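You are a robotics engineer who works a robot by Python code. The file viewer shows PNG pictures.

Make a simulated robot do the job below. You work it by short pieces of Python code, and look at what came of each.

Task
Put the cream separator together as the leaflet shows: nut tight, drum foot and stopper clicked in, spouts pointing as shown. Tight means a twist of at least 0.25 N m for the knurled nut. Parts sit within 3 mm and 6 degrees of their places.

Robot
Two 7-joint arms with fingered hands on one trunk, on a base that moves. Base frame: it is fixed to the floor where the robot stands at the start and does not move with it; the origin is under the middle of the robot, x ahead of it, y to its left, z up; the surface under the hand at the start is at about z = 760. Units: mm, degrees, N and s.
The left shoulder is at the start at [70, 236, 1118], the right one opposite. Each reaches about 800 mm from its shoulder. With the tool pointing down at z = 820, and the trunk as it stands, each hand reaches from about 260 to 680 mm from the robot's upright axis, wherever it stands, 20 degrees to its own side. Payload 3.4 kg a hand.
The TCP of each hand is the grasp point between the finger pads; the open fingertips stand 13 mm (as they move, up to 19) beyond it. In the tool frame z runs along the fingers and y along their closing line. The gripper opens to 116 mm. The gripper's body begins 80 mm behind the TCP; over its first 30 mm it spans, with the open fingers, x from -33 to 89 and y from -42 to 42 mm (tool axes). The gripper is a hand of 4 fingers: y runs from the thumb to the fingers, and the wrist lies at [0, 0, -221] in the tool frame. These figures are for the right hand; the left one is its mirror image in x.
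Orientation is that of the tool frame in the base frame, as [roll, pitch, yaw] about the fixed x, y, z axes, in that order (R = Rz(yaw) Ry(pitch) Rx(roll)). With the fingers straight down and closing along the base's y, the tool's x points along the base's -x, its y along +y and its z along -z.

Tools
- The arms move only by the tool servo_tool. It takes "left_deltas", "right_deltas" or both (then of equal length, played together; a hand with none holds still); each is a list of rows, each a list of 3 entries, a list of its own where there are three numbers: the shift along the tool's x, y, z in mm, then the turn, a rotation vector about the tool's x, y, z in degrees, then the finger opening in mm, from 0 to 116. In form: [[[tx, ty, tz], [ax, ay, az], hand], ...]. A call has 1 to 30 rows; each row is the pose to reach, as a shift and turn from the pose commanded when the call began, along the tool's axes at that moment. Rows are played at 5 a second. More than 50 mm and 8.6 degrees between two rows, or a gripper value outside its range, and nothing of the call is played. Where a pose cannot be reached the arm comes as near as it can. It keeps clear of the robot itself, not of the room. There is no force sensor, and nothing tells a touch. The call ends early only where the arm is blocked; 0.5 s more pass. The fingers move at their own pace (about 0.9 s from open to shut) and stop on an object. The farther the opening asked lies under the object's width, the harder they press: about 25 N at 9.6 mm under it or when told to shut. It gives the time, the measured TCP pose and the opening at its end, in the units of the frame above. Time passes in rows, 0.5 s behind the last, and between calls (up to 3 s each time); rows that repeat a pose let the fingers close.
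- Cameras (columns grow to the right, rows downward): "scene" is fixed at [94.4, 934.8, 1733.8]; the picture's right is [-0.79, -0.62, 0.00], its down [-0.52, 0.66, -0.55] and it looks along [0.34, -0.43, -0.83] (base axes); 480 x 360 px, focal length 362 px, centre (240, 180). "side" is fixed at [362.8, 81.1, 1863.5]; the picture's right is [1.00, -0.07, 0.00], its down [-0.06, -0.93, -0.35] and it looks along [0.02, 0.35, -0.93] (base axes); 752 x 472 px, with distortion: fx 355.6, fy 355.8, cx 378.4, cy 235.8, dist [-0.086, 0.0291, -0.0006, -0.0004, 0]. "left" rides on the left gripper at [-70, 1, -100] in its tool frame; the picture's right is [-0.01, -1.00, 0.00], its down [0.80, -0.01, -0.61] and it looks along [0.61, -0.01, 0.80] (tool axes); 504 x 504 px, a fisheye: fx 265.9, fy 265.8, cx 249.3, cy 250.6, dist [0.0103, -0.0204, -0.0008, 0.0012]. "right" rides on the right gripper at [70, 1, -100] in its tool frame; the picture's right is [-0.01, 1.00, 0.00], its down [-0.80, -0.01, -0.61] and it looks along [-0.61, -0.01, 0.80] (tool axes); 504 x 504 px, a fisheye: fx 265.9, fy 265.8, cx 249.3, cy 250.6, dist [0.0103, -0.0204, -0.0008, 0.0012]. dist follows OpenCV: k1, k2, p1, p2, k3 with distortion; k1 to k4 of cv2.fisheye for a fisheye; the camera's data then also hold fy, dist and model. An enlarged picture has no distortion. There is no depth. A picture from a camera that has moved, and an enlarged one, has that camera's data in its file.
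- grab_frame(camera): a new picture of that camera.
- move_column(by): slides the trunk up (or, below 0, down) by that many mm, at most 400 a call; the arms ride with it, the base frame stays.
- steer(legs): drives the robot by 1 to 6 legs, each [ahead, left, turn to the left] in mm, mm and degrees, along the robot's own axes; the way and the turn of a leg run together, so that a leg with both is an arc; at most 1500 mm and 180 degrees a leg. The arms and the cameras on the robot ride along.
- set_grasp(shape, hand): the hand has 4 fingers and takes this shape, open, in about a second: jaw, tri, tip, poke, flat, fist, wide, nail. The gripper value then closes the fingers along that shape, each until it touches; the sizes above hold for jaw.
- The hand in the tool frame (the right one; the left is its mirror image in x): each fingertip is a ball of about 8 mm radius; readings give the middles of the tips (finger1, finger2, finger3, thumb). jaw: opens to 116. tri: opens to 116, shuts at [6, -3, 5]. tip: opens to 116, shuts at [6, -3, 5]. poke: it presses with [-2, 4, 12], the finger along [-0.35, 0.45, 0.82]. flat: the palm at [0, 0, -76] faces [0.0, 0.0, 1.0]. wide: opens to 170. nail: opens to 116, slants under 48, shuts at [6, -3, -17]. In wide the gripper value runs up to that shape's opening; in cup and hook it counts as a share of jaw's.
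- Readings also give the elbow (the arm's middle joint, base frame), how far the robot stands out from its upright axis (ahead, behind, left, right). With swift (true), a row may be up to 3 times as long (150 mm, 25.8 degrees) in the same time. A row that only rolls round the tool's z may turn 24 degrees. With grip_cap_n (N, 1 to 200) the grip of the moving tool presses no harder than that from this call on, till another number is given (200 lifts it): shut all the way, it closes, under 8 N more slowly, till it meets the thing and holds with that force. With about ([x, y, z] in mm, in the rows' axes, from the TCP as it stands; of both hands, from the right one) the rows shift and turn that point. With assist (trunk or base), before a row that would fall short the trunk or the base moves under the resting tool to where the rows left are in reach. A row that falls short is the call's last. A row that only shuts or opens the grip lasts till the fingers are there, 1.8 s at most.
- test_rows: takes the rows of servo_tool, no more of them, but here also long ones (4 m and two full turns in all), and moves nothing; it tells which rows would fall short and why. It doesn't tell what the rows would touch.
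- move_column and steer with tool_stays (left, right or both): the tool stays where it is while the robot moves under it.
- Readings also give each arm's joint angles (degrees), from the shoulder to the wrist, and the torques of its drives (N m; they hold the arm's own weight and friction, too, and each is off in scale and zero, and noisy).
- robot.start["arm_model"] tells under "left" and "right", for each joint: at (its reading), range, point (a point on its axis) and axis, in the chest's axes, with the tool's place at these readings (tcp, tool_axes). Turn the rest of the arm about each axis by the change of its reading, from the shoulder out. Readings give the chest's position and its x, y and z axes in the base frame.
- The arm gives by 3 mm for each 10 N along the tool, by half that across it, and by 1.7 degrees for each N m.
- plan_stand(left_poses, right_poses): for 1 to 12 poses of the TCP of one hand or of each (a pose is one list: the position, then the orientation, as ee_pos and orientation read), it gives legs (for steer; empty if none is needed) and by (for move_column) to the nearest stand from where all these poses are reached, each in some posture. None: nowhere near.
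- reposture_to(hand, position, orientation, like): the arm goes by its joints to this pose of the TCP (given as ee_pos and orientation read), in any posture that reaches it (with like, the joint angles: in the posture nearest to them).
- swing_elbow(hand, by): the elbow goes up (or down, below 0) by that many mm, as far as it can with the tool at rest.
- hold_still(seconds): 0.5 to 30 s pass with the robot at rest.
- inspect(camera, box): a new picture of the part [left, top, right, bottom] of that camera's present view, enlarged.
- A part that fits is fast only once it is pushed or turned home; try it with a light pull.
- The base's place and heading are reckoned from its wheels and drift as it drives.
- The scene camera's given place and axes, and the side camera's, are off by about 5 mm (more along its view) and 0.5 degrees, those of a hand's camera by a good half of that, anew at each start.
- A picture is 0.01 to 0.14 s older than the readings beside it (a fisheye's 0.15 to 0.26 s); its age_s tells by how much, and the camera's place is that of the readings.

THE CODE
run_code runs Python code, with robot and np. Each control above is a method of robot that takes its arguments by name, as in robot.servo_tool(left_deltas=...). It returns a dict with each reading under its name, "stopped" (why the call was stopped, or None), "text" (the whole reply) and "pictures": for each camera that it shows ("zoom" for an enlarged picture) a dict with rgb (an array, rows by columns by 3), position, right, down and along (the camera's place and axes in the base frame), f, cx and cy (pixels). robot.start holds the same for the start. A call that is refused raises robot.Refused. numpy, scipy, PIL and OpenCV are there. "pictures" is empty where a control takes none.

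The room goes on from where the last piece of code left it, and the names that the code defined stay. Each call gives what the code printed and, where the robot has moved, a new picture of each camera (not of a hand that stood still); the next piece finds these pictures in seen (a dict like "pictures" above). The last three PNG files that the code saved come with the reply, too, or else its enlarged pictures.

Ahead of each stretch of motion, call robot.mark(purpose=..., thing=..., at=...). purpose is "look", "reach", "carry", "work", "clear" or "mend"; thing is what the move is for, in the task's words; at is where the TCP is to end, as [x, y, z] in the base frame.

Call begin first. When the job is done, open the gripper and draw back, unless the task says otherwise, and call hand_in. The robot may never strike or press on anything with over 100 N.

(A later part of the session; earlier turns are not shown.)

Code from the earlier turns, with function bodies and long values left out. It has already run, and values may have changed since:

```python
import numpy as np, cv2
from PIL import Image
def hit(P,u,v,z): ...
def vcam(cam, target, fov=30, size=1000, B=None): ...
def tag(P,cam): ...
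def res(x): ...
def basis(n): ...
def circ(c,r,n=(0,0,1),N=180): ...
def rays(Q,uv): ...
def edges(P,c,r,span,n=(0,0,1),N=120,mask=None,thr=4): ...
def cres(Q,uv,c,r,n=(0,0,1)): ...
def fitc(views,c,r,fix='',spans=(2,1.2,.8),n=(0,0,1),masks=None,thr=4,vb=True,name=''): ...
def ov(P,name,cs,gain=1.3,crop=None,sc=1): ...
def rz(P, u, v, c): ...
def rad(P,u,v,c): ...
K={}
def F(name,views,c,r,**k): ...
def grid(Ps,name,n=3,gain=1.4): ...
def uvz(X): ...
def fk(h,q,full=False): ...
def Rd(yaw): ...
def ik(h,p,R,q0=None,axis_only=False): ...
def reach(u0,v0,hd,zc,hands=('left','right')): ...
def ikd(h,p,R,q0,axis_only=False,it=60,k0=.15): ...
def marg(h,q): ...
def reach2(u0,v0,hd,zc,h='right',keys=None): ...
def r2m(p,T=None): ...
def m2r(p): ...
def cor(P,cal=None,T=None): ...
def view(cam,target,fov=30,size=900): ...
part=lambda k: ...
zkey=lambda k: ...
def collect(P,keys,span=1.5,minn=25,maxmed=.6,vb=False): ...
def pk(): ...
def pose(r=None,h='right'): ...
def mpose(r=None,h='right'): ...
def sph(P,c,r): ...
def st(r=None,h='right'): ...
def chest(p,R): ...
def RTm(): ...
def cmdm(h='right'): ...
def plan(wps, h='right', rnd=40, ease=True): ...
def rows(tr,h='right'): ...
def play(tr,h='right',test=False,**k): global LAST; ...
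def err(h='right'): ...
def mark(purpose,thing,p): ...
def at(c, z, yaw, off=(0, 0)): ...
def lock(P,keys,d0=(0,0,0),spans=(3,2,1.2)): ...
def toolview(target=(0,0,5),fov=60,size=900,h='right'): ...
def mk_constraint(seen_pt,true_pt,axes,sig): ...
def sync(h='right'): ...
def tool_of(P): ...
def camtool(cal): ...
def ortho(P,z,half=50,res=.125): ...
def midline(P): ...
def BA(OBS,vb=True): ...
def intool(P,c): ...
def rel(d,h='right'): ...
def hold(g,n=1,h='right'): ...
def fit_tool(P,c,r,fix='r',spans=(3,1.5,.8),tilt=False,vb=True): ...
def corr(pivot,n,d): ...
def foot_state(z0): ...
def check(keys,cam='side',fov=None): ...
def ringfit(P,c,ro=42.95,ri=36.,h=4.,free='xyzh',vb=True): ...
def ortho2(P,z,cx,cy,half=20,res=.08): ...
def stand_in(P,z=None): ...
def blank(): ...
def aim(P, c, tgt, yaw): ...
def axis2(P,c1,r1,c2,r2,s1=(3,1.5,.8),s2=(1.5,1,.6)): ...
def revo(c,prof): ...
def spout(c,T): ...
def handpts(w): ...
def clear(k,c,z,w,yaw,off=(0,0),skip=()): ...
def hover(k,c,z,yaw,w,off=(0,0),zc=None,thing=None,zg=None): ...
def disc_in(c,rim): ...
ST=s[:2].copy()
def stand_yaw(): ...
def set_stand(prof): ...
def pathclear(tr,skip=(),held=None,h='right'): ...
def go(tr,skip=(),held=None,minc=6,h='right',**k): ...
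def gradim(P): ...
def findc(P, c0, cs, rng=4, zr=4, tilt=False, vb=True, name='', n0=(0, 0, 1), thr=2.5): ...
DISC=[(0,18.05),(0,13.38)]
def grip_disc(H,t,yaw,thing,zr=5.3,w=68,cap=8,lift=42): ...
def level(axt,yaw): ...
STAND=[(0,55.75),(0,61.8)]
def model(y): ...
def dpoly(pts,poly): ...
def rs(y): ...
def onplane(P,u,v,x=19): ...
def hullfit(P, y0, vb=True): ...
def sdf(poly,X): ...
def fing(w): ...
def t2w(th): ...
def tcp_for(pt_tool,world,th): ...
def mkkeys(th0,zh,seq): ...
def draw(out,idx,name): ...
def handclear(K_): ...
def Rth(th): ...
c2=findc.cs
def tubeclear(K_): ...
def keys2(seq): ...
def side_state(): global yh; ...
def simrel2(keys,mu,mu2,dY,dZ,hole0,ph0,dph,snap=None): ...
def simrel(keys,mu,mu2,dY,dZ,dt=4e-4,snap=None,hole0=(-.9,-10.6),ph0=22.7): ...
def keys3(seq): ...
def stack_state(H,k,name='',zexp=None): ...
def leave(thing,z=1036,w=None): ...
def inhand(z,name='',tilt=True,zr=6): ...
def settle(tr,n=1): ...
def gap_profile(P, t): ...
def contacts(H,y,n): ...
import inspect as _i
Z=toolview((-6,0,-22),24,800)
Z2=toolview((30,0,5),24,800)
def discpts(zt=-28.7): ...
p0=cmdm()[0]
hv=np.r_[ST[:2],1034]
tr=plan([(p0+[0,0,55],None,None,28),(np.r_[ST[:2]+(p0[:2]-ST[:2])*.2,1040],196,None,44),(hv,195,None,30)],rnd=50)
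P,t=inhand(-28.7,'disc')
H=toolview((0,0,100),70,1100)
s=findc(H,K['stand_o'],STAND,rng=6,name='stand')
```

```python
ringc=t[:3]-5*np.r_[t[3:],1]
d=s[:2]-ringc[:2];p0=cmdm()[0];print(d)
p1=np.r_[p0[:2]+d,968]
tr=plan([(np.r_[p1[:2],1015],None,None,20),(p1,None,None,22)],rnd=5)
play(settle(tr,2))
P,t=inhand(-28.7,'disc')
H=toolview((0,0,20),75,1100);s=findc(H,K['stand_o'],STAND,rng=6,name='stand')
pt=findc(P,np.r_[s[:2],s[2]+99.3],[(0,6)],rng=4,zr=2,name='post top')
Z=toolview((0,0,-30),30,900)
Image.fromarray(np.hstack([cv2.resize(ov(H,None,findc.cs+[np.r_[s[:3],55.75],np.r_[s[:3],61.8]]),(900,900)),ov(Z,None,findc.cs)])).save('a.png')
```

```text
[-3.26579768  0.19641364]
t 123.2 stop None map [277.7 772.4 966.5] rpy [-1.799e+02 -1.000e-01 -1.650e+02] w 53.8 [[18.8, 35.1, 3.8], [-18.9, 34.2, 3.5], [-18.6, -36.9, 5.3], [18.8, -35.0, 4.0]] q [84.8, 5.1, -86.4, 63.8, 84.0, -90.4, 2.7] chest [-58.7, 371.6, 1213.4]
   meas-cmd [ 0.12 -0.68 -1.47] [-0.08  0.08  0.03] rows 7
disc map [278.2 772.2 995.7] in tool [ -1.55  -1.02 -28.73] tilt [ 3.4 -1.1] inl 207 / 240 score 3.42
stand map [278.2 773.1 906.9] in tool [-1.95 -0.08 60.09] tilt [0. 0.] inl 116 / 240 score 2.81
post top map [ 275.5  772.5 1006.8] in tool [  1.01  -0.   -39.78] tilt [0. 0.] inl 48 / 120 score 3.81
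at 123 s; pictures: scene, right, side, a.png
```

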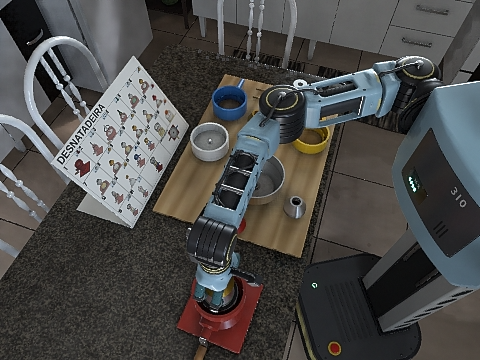

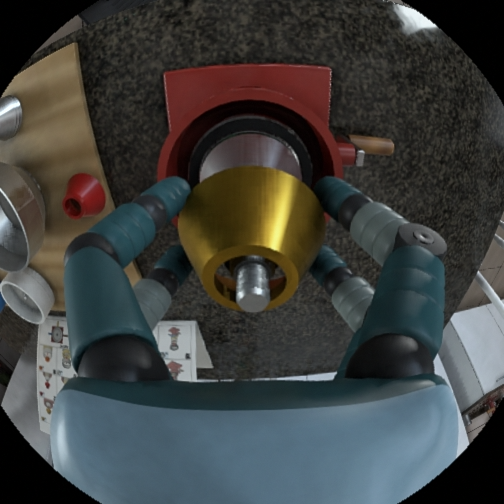

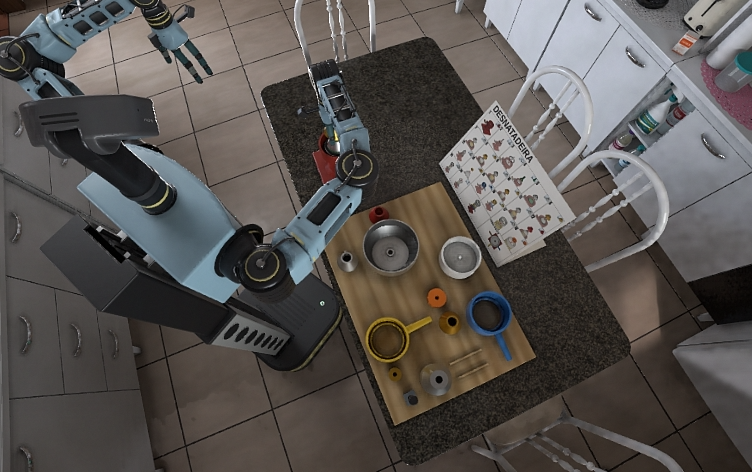

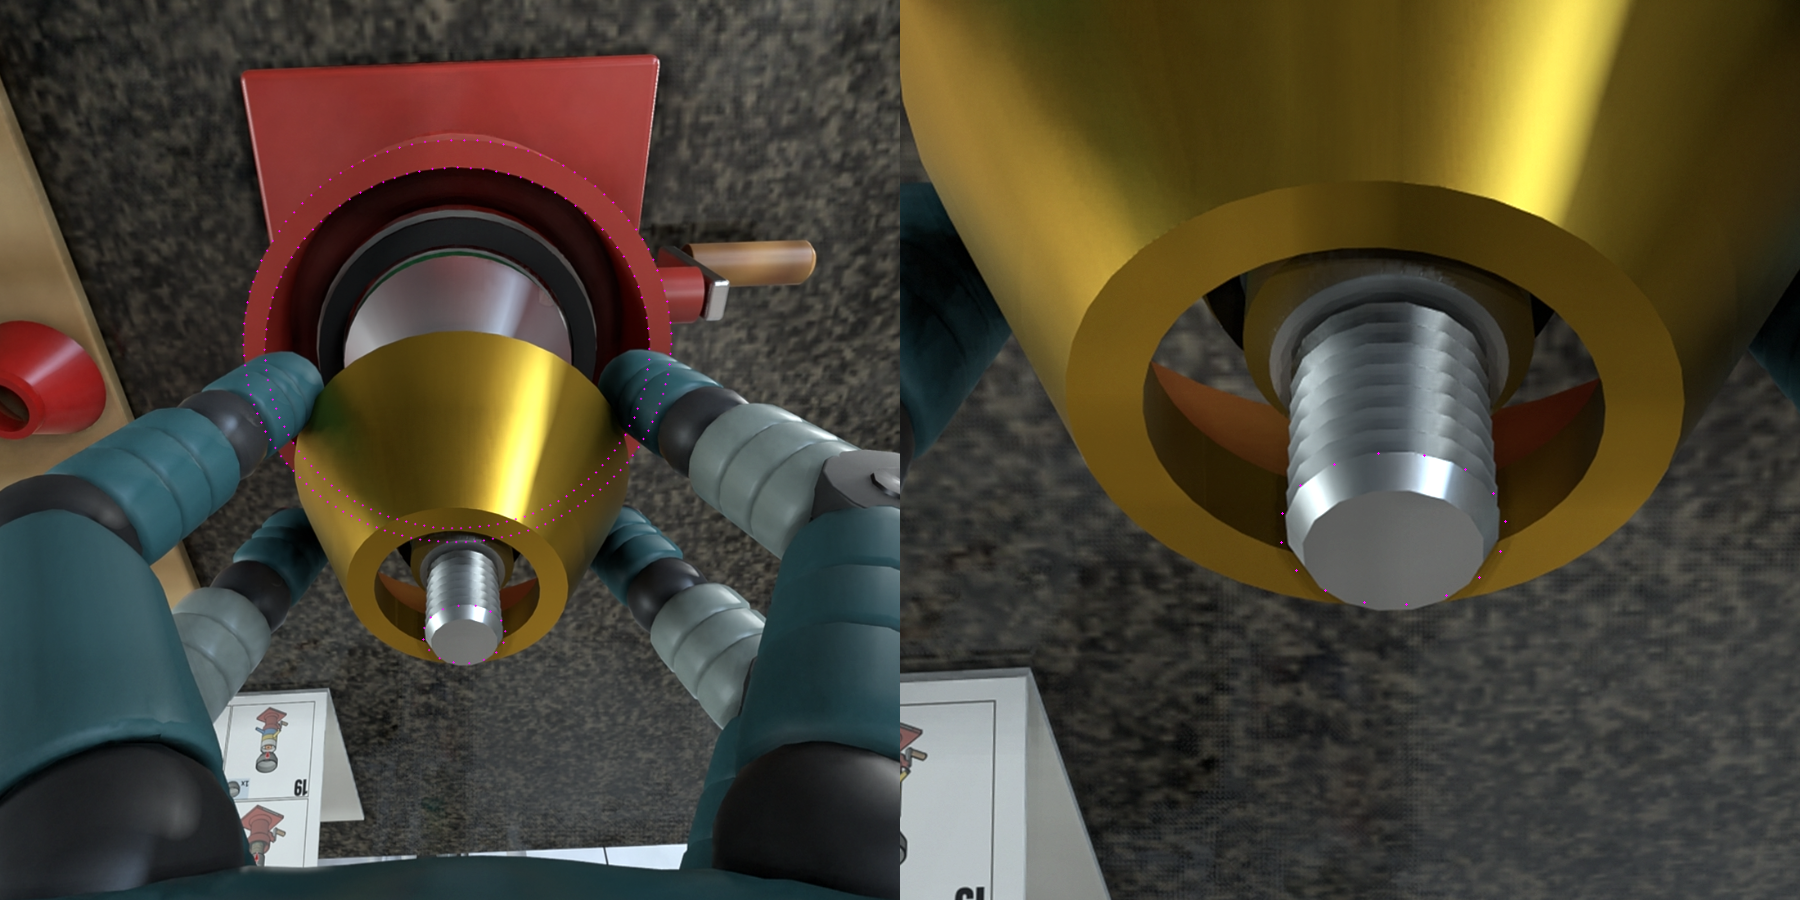

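```python
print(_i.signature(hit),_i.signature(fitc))
for z in (s[2]+98.3,s[2]+99.3,s[2]+100.3):
    x=hit(Z,(493,548),z) if True else None
    print(z,intool(Z,x).round(2))
for r in (4.5,4.8):
    pt=findc(Z,np.r_[s[:2],s[2]+99.3],[(0,r),(-2.2,5.9)],rng=3,zr=3,name='post top %.1f'%r)
c1=findc.cs
sh=findc(Z,np.r_[s[:2],s[2]+85],[(0,8.3)],rng=3,zr=4,name='shaft');c2=findc.cs
ov(Z,'a.png',c1+c2)
```

```text
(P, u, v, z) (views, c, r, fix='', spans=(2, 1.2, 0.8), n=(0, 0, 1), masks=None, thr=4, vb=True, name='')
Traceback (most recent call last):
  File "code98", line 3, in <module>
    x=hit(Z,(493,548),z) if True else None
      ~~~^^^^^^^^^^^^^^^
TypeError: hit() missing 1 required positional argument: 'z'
at 123 s; pictures: none, as the robot has not moved
```

```python
for z in (s[2]+98.3,s[2]+99.3,s[2]+100.3):
    x=hit(Z,493,548,z);print(z,intool(Z,x).round(2))
for r in (4.5,4.8):
    pt=findc(Z,np.r_[s[:2],s[2]+99.3],[(0,r),(-2.2,5.9)],rng=3,zr=3,name='post top %.1f'%r)
c1=findc.cs
sh=findc(Z,np.r_[s[:2],s[2]+85],[(0,8.3)],rng=3,zr=4,name='shaft');c2=findc.cs
ov(Z,'a.png',c1+c2)
```

```text
1005.1950554801349 [  4.2   11.41 -38.21]
1006.1950554801349 [  5.33  11.39 -39.21]
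1007.1950554801349 [  6.46  11.36 -40.21]
post top 4.5 map [ 272.   771.5 1011.3] in tool [  4.56  -0.07 -44.29] tilt [0. 0.] inl 126 / 240 score 2.37
post top 4.8 map [ 276.5  772.8 1007.3] in tool [-4.000e-02  2.000e-02 -4.031e+01] tilt [0. 0.] inl 145 / 240 score 2.86
shaft map [273.6 770.3 996.8] in tool [  3.37  -1.67 -29.79] tilt [0. 0.] inl 38 / 120 score 2.96
at 123 s; pictures: a.png
```

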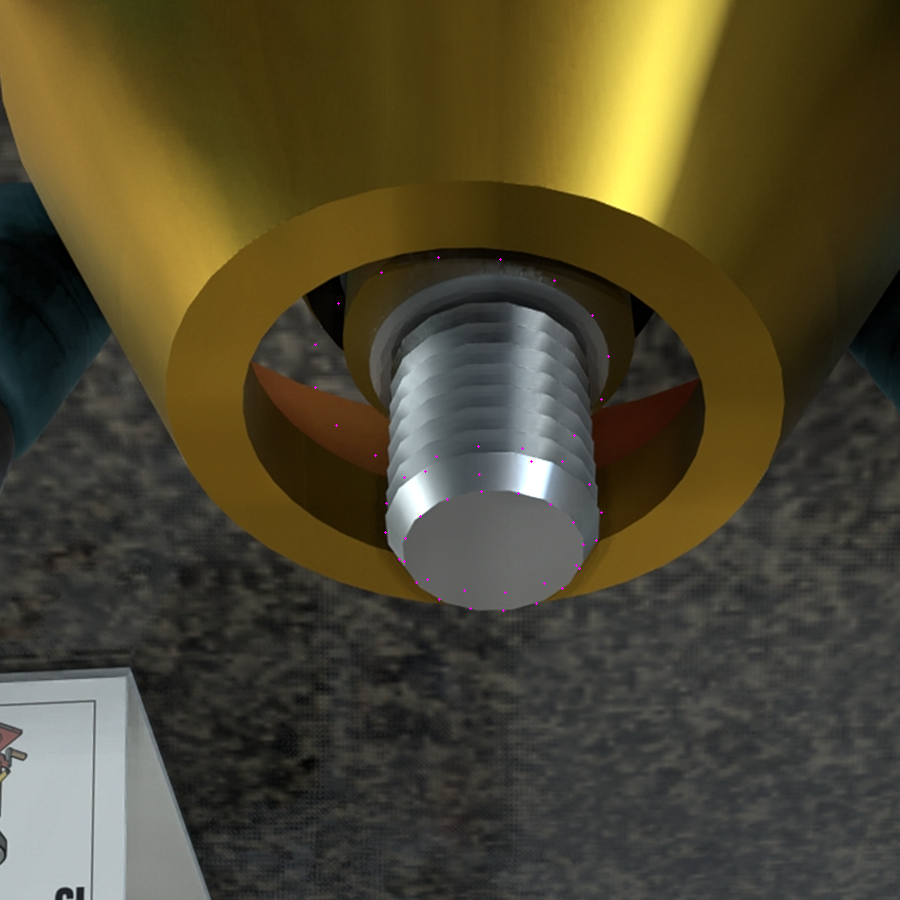

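```python
p1=rel([0,0.9,0]);p2=np.r_[p1[:2],938]
mark('carry','brass disc',p2)
tr=plan([(np.r_[p1[:2],965],None,None,4),(np.r_[p1[:2],954],None,None,6),(p2,None,None,10)],rnd=1,ease=False)
play(settle(tr,1))
P,t=inhand(-28.7,'disc',zr=8)
ov(P,'a.png',findc.cs)
```

```text
t 124.8 stop None map [277.4 773.  935.9] rpy [-1.799e+02 -1.000e-01 -1.650e+02] w 53.8 [[18.8, 35.1, 3.8], [-18.9, 34.2, 3.5], [-18.6, -36.9, 5.3], [18.8, -35.0, 4.0]] q [81.8, 4.5, -87.6, 62.4, 82.0, -87.6, 2.1] chest [-58.6, 371.5, 1213.4]
   meas-cmd [ 0.07 -0.97 -2.07] [-0.08  0.08  0.03] rows 6
disc map [279.  773.  964.2] in tool [ -1.95  -1.02 -28.4 ] tilt [ 2.8 -1.5] inl 128 / 240 score 3.24
at 125 s; pictures: scene, right, side, a.png
```

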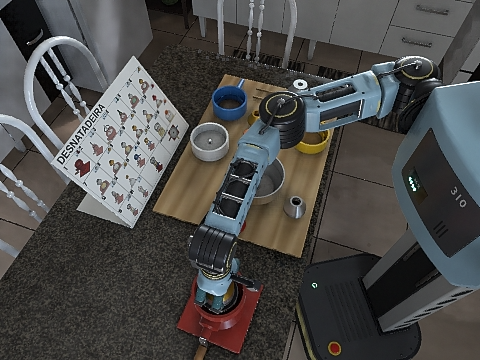

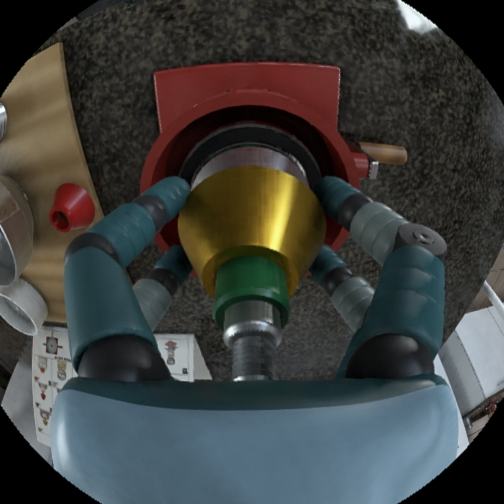

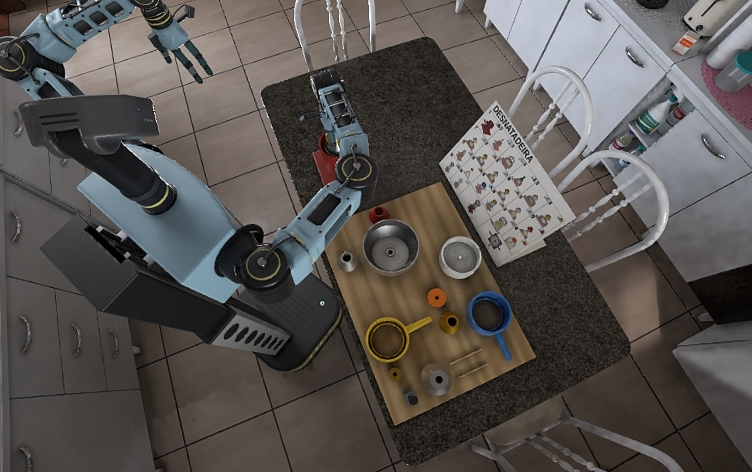

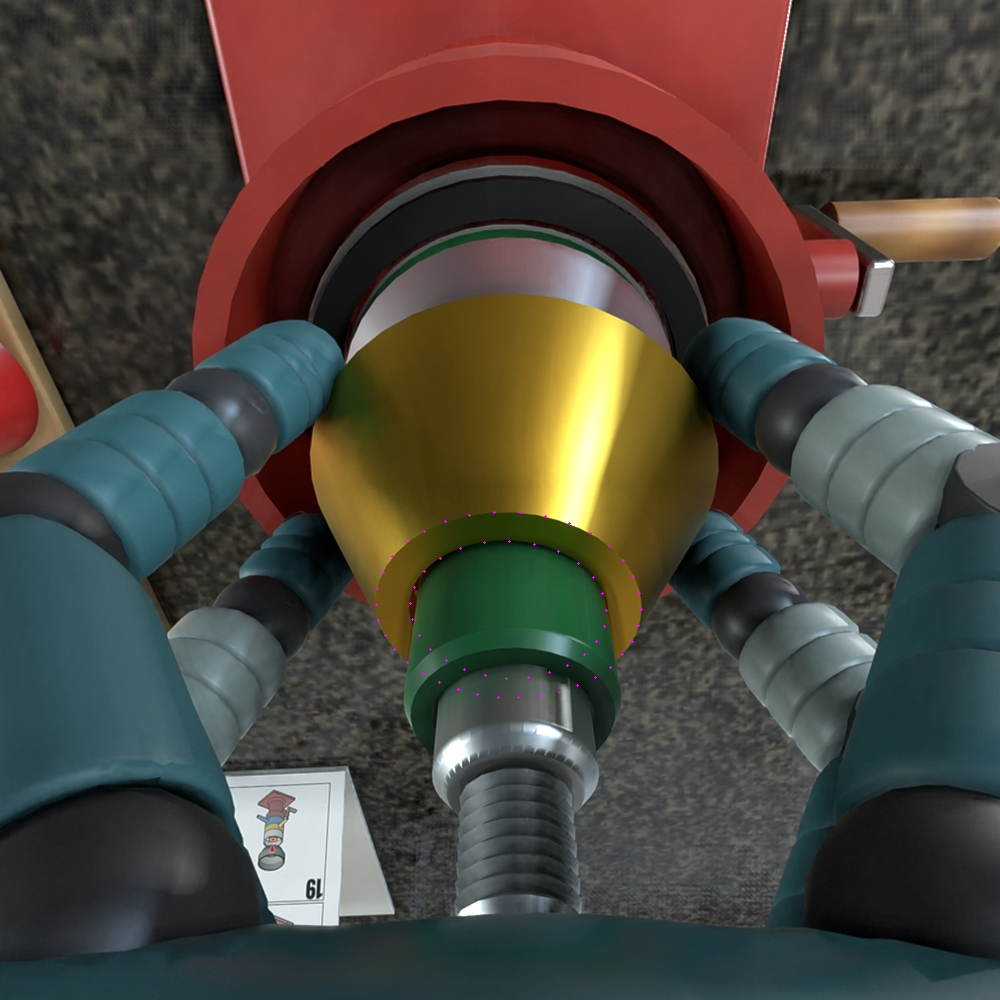

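```python
p2=cmdm()[0];p3=np.r_[p2[:2],1040]
mark('clear','brass disc',p3)
tr=hold(67,2)+plan([(p3,None,67,35)])
tr=[(p,R,67) for p,R,g in tr]
play(settle(tr,1))
H=toolview((0,0,100),55,1100);s,t=stack_state(H,2,'brass seated')
ov(H,'a.png',findc.cs)
t2=findc(H,t,DISC+[(-28.9,33.85)],rng=1,zr=1,tilt=True,name='tilt')
print(check(['steel'],'side'))
```

```text
t 127.2 stop None map [ 277.3  773.6 1039.3] rpy [ 1.80e+02 -1.00e-01 -1.65e+02] w 66.4 [[19.4, 41.8, 4.5], [-18.5, 42.0, 4.6], [-19.2, -40.8, 5.1], [19.2, -42.0, 4.0]] q [92.0, 4.4, -82.9, 62.7, 88.5, -97.1, 2.4] chest [-60.0, 371.9, 1211.4]
   meas-cmd [ 0.03 -0.38 -0.67] [0.02 0.1  0.03] rows 7
stand map [280.  774.2 912.4] in tool [ -2.11  -1.15 125.7 ] tilt [0. 0.] inl 204 / 240 score 3.61
brass seated map [280.3 774.3 944.5] in tool [-2.43 -1.12 93.62] tilt [0. 0.] inl 182 / 360 score 3.64
top-stand [ 0.3  0.1 32.1] expected 32.2
tilt map [280.3 774.4 944.6] in tool [-2.42 -1.05 93.57] tilt [-0.   0.2] inl 188 / 360 score 3.65
Traceback (most recent call last):
  File "code101", line 9, in <module>
    print(check(['steel'],'side'))
          ~~~~~^^^^^^^^^^^^^^^^^^
  File "code38", line 4, in check
    c=K[k];d=np.linalg.norm(S0[cam]['position']-c[:3]);P=view(cam,c,fov or max(5,np.degrees(2*(c[3]+25)/d)),400)
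      ~^^^
KeyError: 'steel'
at 127 s; pictures: scene, right, side, a.png
```

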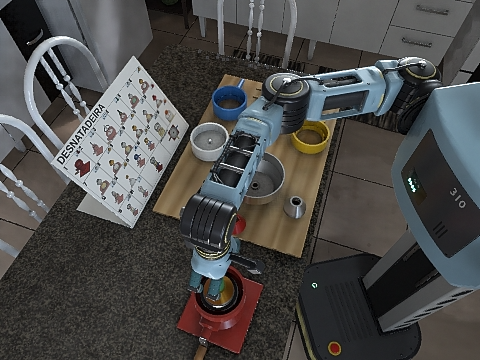

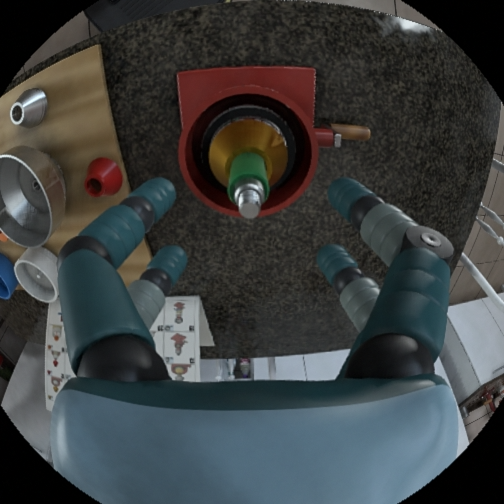

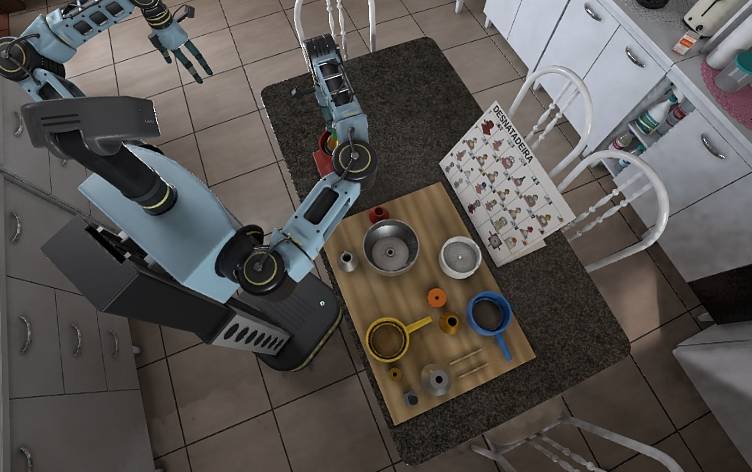

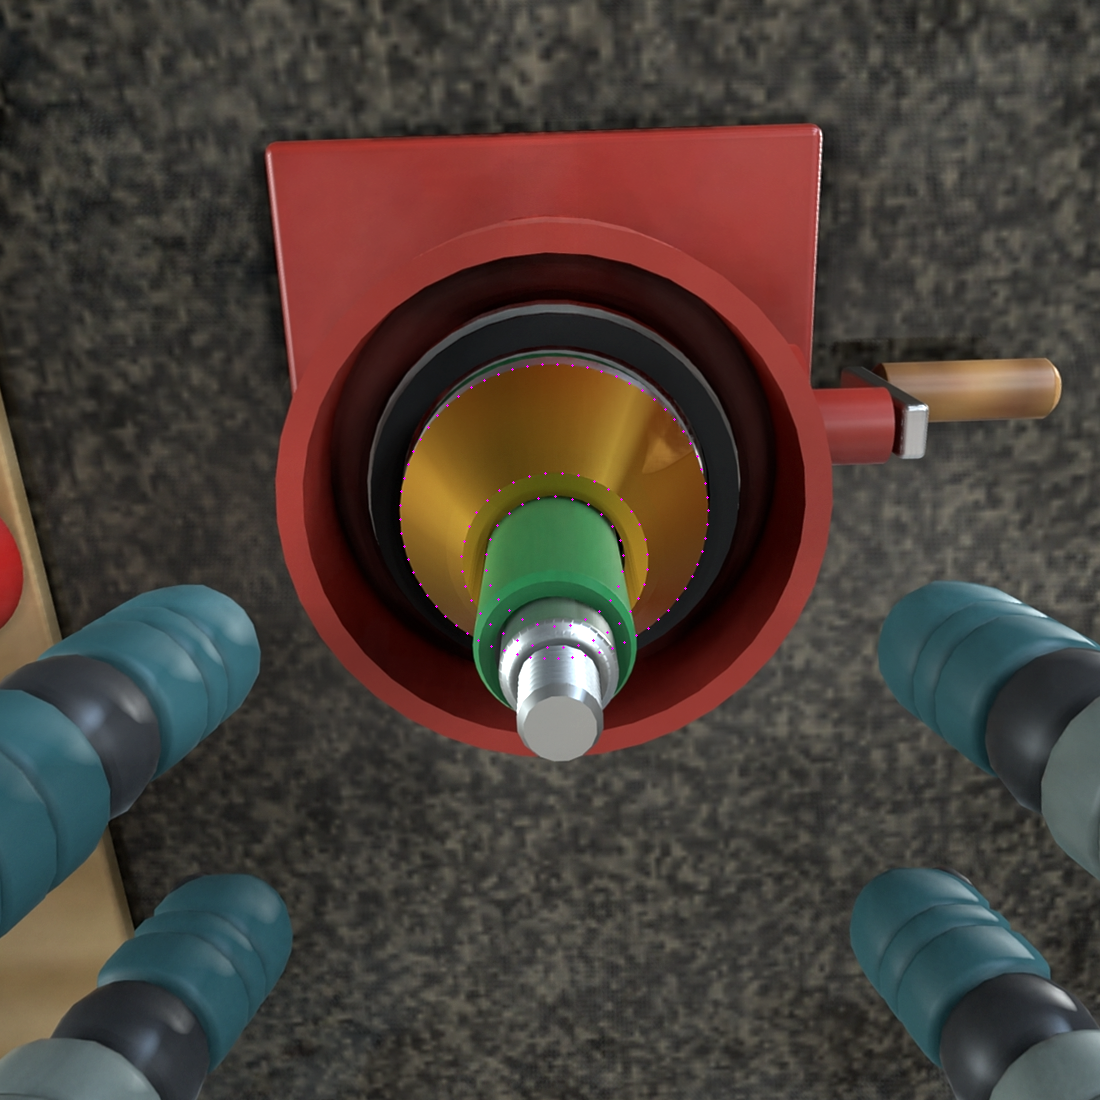

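```python
print({k:np.round(v,1).tolist() for k,v in K.items()})
Hs=view('right',[286.5,416.4,800],16,700);ts=findc(Hs,[286.5,416.4,811.3],DISC,rng=8,zr=0.1,name='steel from hand')
a=ov(Hs,None,findc.cs)
Ps=view('side',[286.5,416.4,800],6,700);b=ov(Ps,None,[np.r_[286.5,416.4,811.3,18.05],np.r_[286.5,416.4,768.5,33.85]])
Image.fromarray(np.hstack([a,b])).save('a.png')
```

```text
{'stand_o': [280.8, 772.9, 908.2, 61.8], 'stand_i': [280.8, 772.9, 908.2, 55.7], 'collar': [280.8, 772.9, 883.0, 13.1], 'blue_o': [696.1, 214.7, 824.5, 61.8], 'blue_i': [696.1, 214.7, 824.5, 55.7], 'yel_o': [391.7, 164.0, 814.6, 61.8], 'yel_i': [391.7, 164.0, 814.6, 55.7], 'ch_o': [637.0, 393.6, 824.5, 61.8], 'ch_i': [637.0, 393.6, 824.5, 55.7], 'tank_o': [423.5, 431.6, 853.5, 84.8], 'tank_i': [423.5, 431.6, 853.5, 81.2], 'noz_o': [423.5, 431.6, 786.6, 12.0], 'noz_i': [423.5, 431.6, 786.6, 8.0], 'steel_o': [286.5, 416.4, 818.3, 18.1], 'steel_i': [286.5, 416.4, 818.3, 13.4], 'brass_o': [585.9, 199.8, 811.3, 18.0], 'brass_i': [585.9, 199.8, 811.3, 13.4], 'red_o': [397.6, 568.1, 803.3, 17.9], 'red_i': [397.6, 568.1, 803.3, 13.4], 'green_o': [255.9, 506.0, 853.5, 12.1], 'green_i': [255.9, 506.0, 853.5, 9.4], 'ring_o': [623.3, 77.9, 780.4, 42.9], 'ring_i': [623.3, 77.9, 780.4, 35.9], 'nut_o': [405.7, 67.0, 782.7, 18.7], 'nut_i': [405.7, 67.0, 782.7, 6.1], 'hood_o': [516.9, 46.1, 865.6, 24.0], 'hood_i': [516.9, 46.1, 865.6, 9.4], 'float_o': [552.3, 276.3, 786.4, 28.0], 'float_i': [552.3, 276.3, 786.4, 6.7], 'stop_o': [444.1, 0.9, 872.4, 11.9], 'foot_boss': [582.5, 566.3, 782.5, 34.4], 'foot_o': [582.5, 566.3, 778.5, 43.9], 'red_b': [397.6, 568.1, 768.5, 33.8], 'green_b': [255.9, 506.0, 768.5, 33.8], 'hood_s': [516.9, 46.1, 826.6, 41.9], 'foot2_o': [508.1, 562.8, 778.4, 43.9], 'foot2_boss': [508.1, 562.8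, 782.5, 34.4], 'tmp': [282.2, 785.6, 909.8, 61.8], 'tmp2': [282.3, 785.6, 909.7, 55.8]}
steel from hand map [285.4 418.  817.7] in tool [  84.45 -346.68  220.44] tilt [0. 0.] inl 184 / 240 score 3.98
at 127 s; pictures: a.png
```

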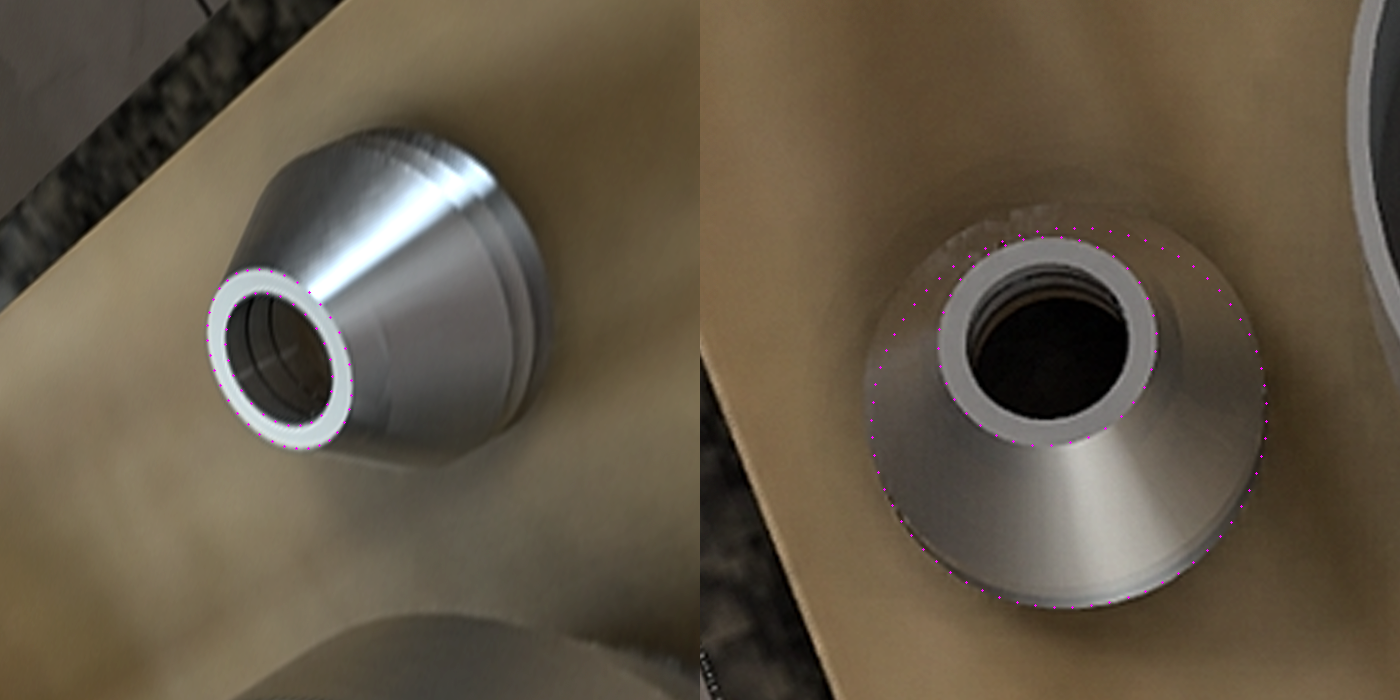

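```python
set_stand([(34,911),(18,941),(12.2,941),(12.2,982.5),(8.3,983),(6,1007.5)])
p0=cmdm()[0];c=np.array([286.5,416.4])
mark('reach','steel disc',np.r_[c,785])
tr=plan([(np.r_[p0[0],p0[1]-115,1040],None,70,44),(np.r_[c+[0,25],862],188,70,44),(np.r_[c,835],188,70,30),(np.r_[c,803],188,70,18)],rnd=[40,20,10])
go(settle(tr,2),skip=('steel',))
P,t=inhand(-10,'steel top',zr=7)
ov(P,'a.png',findc.cs)
```

```text
clearance {'stand': (19.0, 1), 'tank': (22.6, 9)}
t 130.7 stop None map [287.2 416.4 803.9] rpy [-179.9   -0.3 -171.8] w 68.1 [[19.4, 41.8, 4.5], [-18.5, 42.0, 4.6], [-18.3, -43.6, 5.5], [19.2, -42.0, 4.0]] q [56.3, 71.4, -101.3, 135.5, 49.9, -69.4, 23.5] chest [-59.2, 369.4, 1216.4]
   meas-cmd [ 0.69 -0.01  0.94] [-0.09  0.28  0.23] rows 16
steel top map [284.1 415.4 811.2] in tool [  1.77   0.92 -10.13] tilt [-0.   0.2] inl 226 / 240 score 3.74
at 131 s; pictures: scene, right, side, a.png
```

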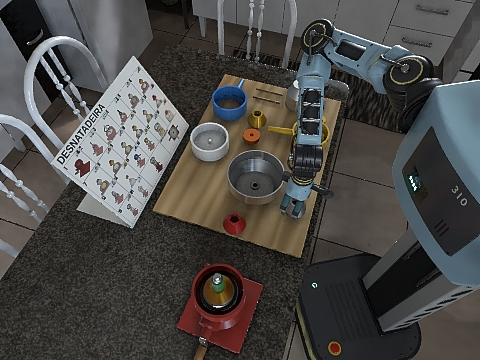

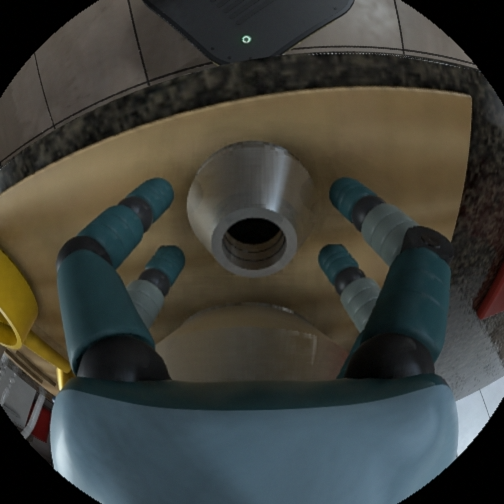

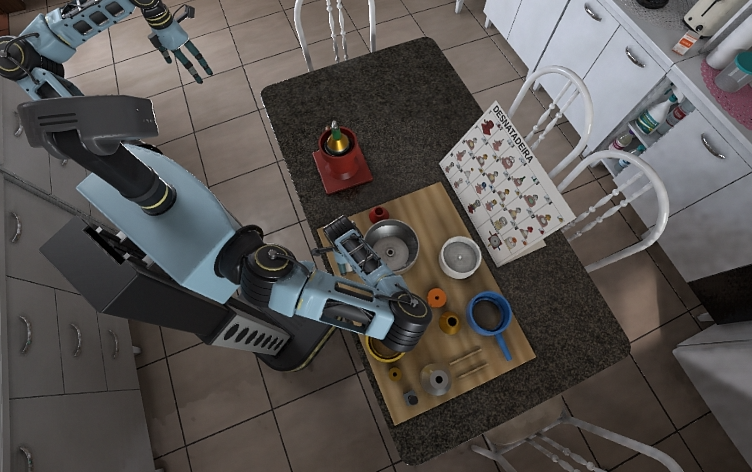

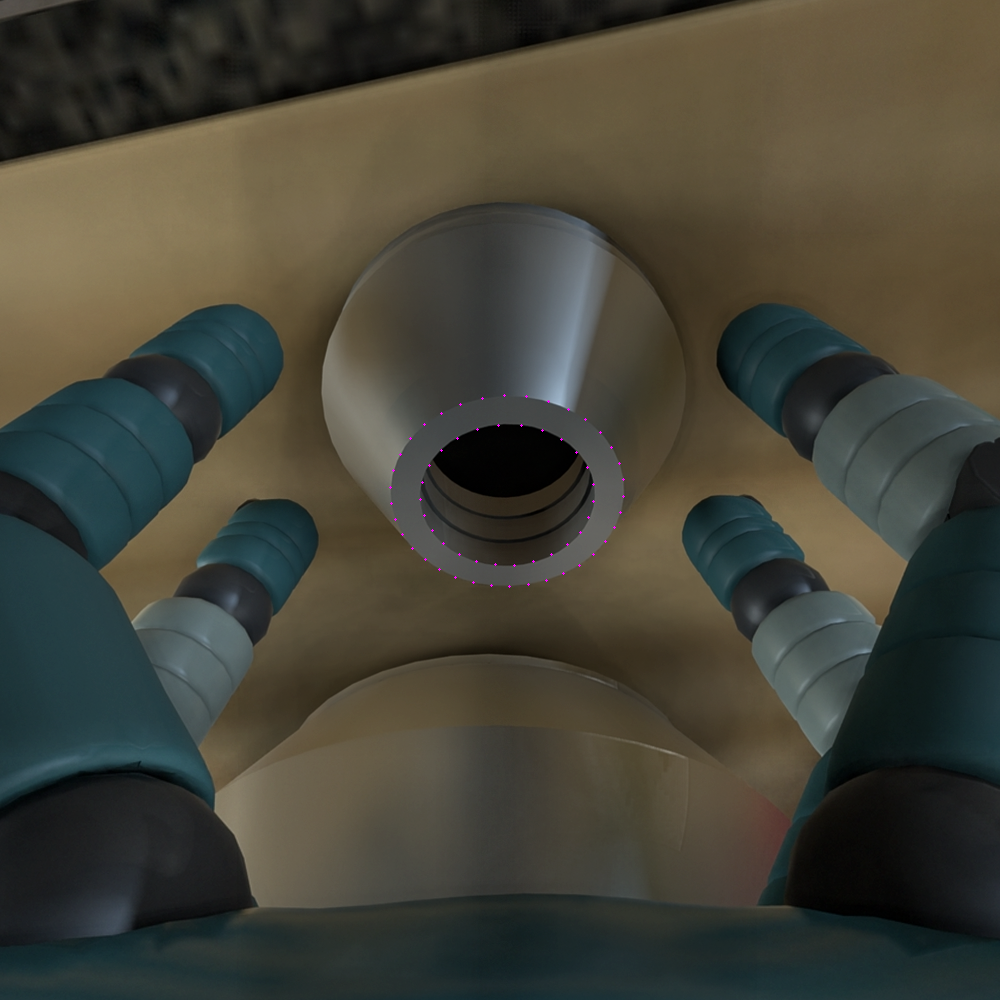

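```python
def cradle(P,t,zt=-28.1,goal=54):
    d=intool(P,t)-[0,.2,zt];g=rel(d)
    play(settle(plan([(g,None,None,7)],ease=False),2))
    P,t=inhand(zt,'at rim');zr_=intool(P,t)[2]+28.9
    if not -0.6<zr_<1.9:
        play(settle(plan([(rel([0,0,zr_-.8]),None,None,7)],ease=False),2));P,t=inhand(zt,'at rim 2');zr_=intool(P,t)[2]+28.9
    assert -1<zr_<2.2
    play(hold(goal,3),grip_cap_n=4)
    return inhand(zt,'closed')
P,t=cradle(P,t)
ov(P,'a.png',findc.cs)
```

```text
t 132.5 stop None map [285.5 416.  784.8] rpy [-179.8   -0.3 -171.8] w 68.1 [[19.4, 41.8, 4.5], [-18.5, 42.0, 4.6], [-18.3, -43.6, 5.5], [19.2, -42.0, 4.0]] q [54.4, 69.4, -102.1, 132.6, 47.7, -67.6, 24.1] chest [-59.2, 369.4, 1216.4]
   meas-cmd [ 0.85 -0.88 -0.19] [-0.19  0.26  0.23] rows 5
at rim map [284.5 415.2 811.6] in tool [  0.72   0.81 -28.12] tilt [0.1 0.2] inl 223 / 240 score 3.59
t 134.2 stop None map [285.3 416.5 786.3] rpy [-179.8   -0.3 -171.8] w 53.1 [[19.1, 35.1, 5.6], [-18.5, 34.6, 4.8], [-19.4, -35.2, 4.4], [19.4, -35.0, 5.2]] q [54.5, 69.4, -102.0, 132.8, 47.7, -67.8, 24.2] chest [-59.2, 369.4, 1216.4]
   meas-cmd [ 0.65 -0.38  1.31] [-0.19  0.26  0.23] rows 3
closed map [283.7 416.8 812.5] in tool [  0.79   0.03 -28.07] tilt [-0.2  0. ] inl 222 / 240 score 3.66
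at 134 s; pictures: scene, right, side, a.png
```

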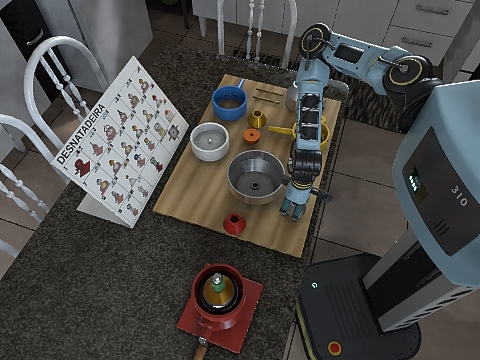

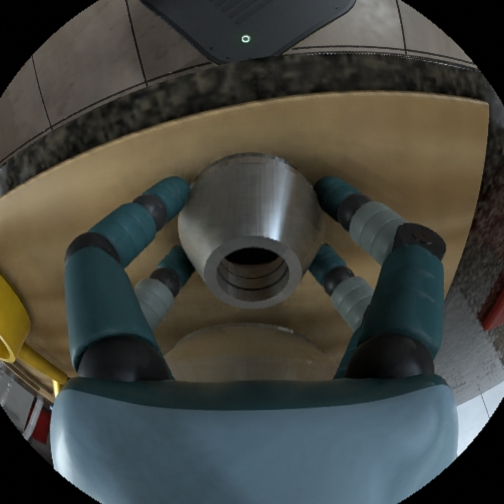

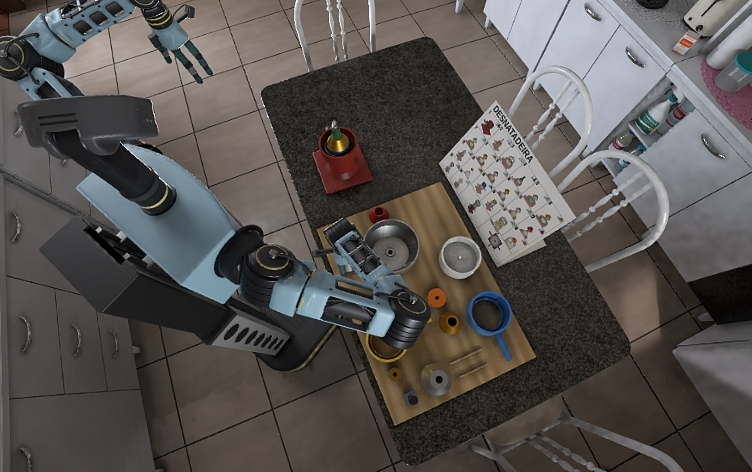

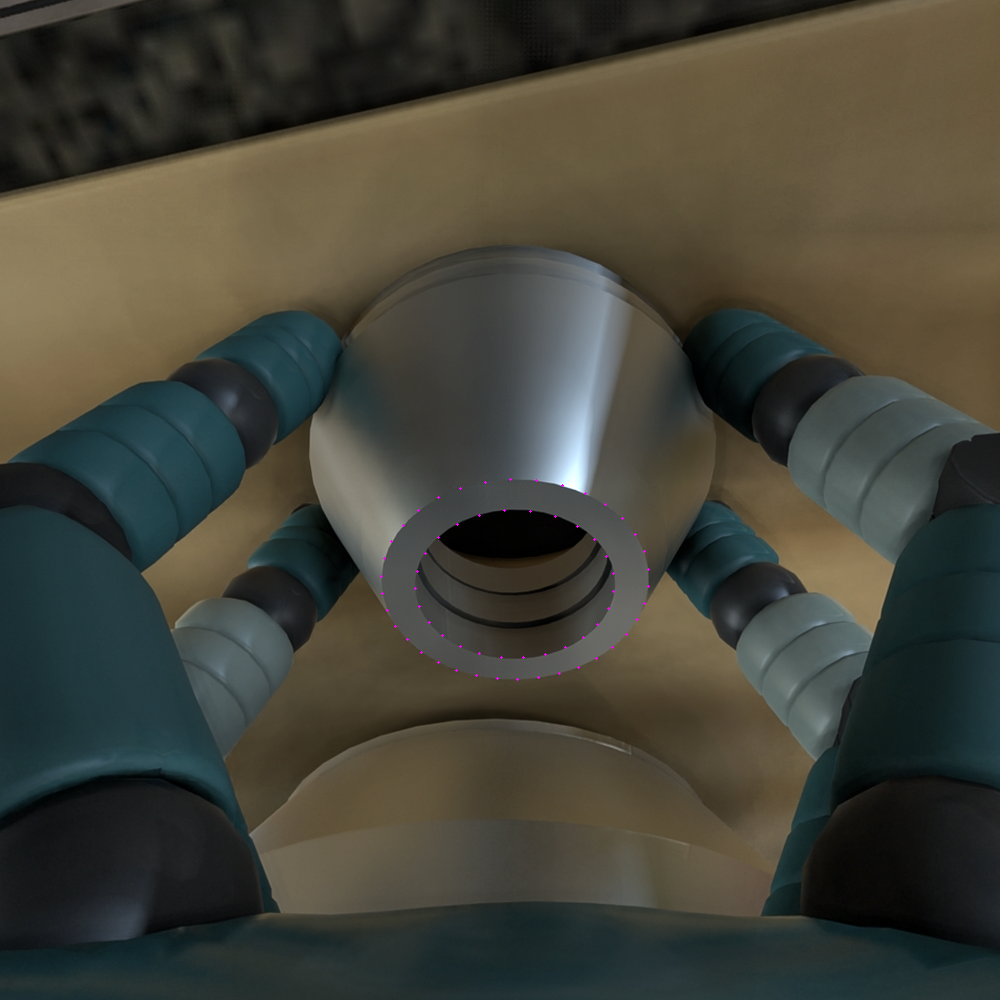

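```python
p0=cmdm()[0]
mark('carry','steel disc',np.r_[ST[:2],938])
play(settle(plan([(p0+[0,0,36],None,None,10)]),0))
P,t=inhand(-28,'lifted',zr=8);gap_profile(P,t)
ov(P,'a.png',findc.cs)
```

```text
t 135.6 stop None map [285.7 416.4 821.4] rpy [-179.9   -0.3 -171.8] w 53.7 [[19.1, 35.1, 5.6], [-18.5, 34.6, 4.8], [-19.4, -35.2, 4.4], [18.0, -34.9, 5.4]] q [57.1, 72.8, -99.3, 138.3, 51.8, -71.8, 23.5] chest [-59.2, 369.4, 1216.4]
   meas-cmd [ 1.04 -0.45  0.41] [-0.09  0.28  0.23] rows 5
lifted map [282.8 416.  847.5] in tool [  0.72   0.06 -27.92] tilt [-0.5  0.1] inl 223 / 240 score 3.56
bore gaps at [ -5.5 -10.8]
at 136 s; pictures: scene, right, side, a.png
```

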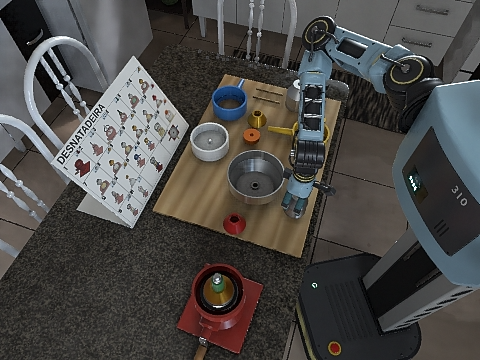

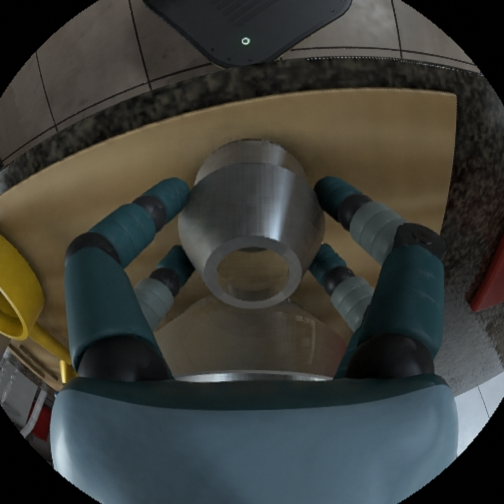

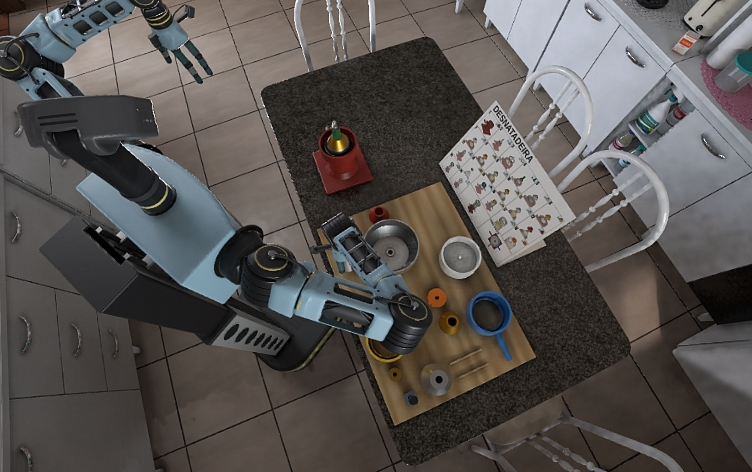

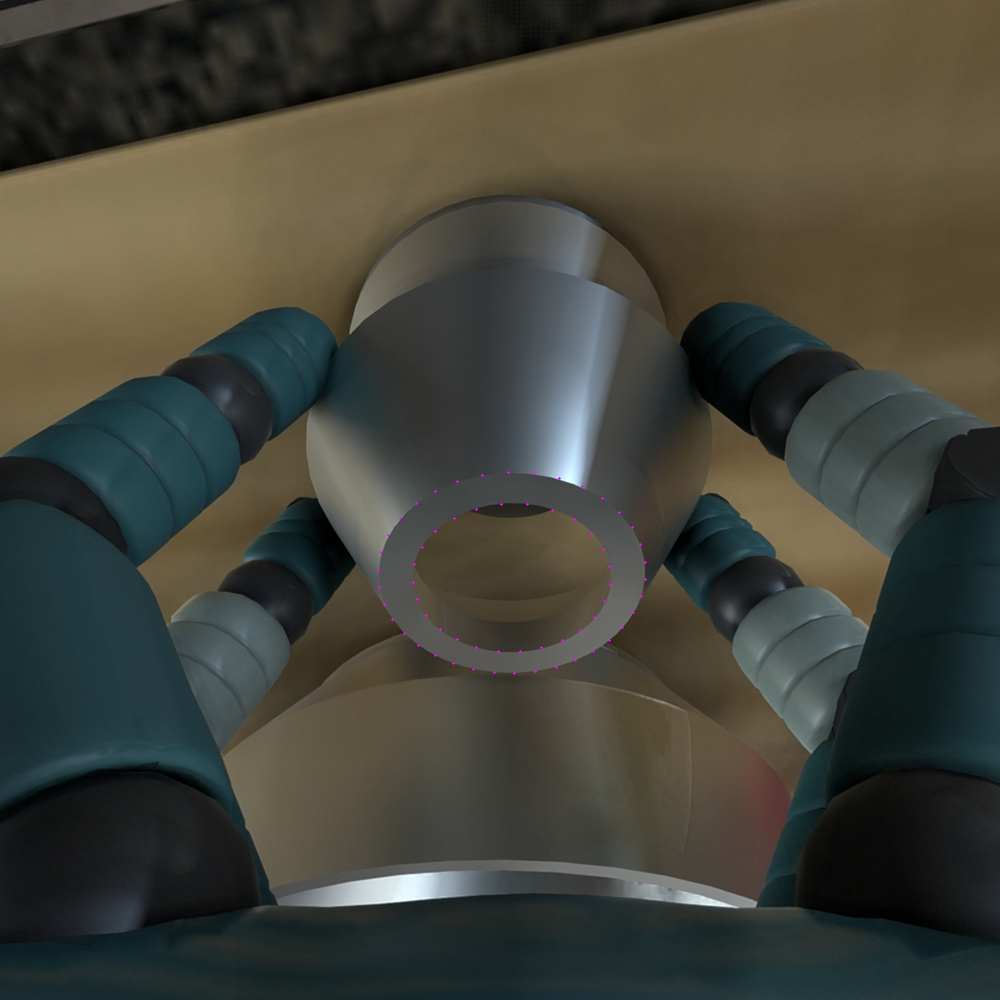

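```python
PC=np.array([278.9,773.5])
def over_post(ring,yaw=195): return PC-(Rd(yaw)@np.r_[ring[:2],0])[:2]
def post_in(P,s):
    Z=toolview((0,0,-30),30,900);best=None
    pt=findc(Z,np.r_[s[:2],s[2]+99.3],[(0,4.8),(-2.2,5.9)],rng=3,zr=1,name='post top',vb=False)
    Q=cor(Z);v=pt[:3]-Q['position'];x=Q['position']+v*(s[2]+99.3-Q['position'][2])/v[2];print('post top in tool',intool(Z,x).round(2));return Z,intool(Z,x)
p0=cmdm()[0];q=over_post([.7,.1])
tr=plan([(np.r_[p0[:2]+[0,12],858],None,None,25),(np.r_[q+[0,-115],1036],194,None,42),(np.r_[q,1036],195,None,34),(np.r_[q,968],195,None,22)],rnd=[20,45,12])
print(pathclear(tr[:-4],('steel',),discpts()))
go(settle(tr,2),skip=('steel','stand'),held=discpts())
P,t=inhand(-28,'disc')
H=toolview((0,0,20),75,1100);s=findc(H,K['stand_o'],STAND,rng=6,name='stand');cs_=findc.cs
Z,pt=post_in(P,s)
Image.fromarray(np.hstack([cv2.resize(ov(H,None,cs_),(900,900)),ov(Z,None,findc.cs)])).save('a.png')
```

```text
{'tank': (20.2, 1), 'stand': (15.1, 11)}
clearance {'tank': (20.2, 1)}
t 139.4 stop None map [278.9 773.6 966.6] rpy [-179.8   -0.2 -164.9] w 53.7 [[19.1, 35.1, 5.6], [-18.5, 34.6, 4.8], [-19.4, -35.2, 4.4], [18.0, -34.9, 5.4]] q [81.9, 4.6, -82.7, 62.8, 79.9, -92.2, 1.5] chest [-60.2, 370.8, 1219.0]
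   meas-cmd [-0.73  0.04 -1.37] [-0.2   0.15  0.13] rows 18
disc map [278.7 773.3 993.9] in tool [  0.6    0.1  -28.19] tilt [-0.5 -0. ] inl 202 / 240 score 3.45
stand map [279.6 772.7 906.4] in tool [-0.35 -0.39 59.36] tilt [0. 0.] inl 110 / 240 score 2.82
post top in tool [  0.43  -0.32 -39.94]
at 139 s; pictures: scene, right, side, a.png
```

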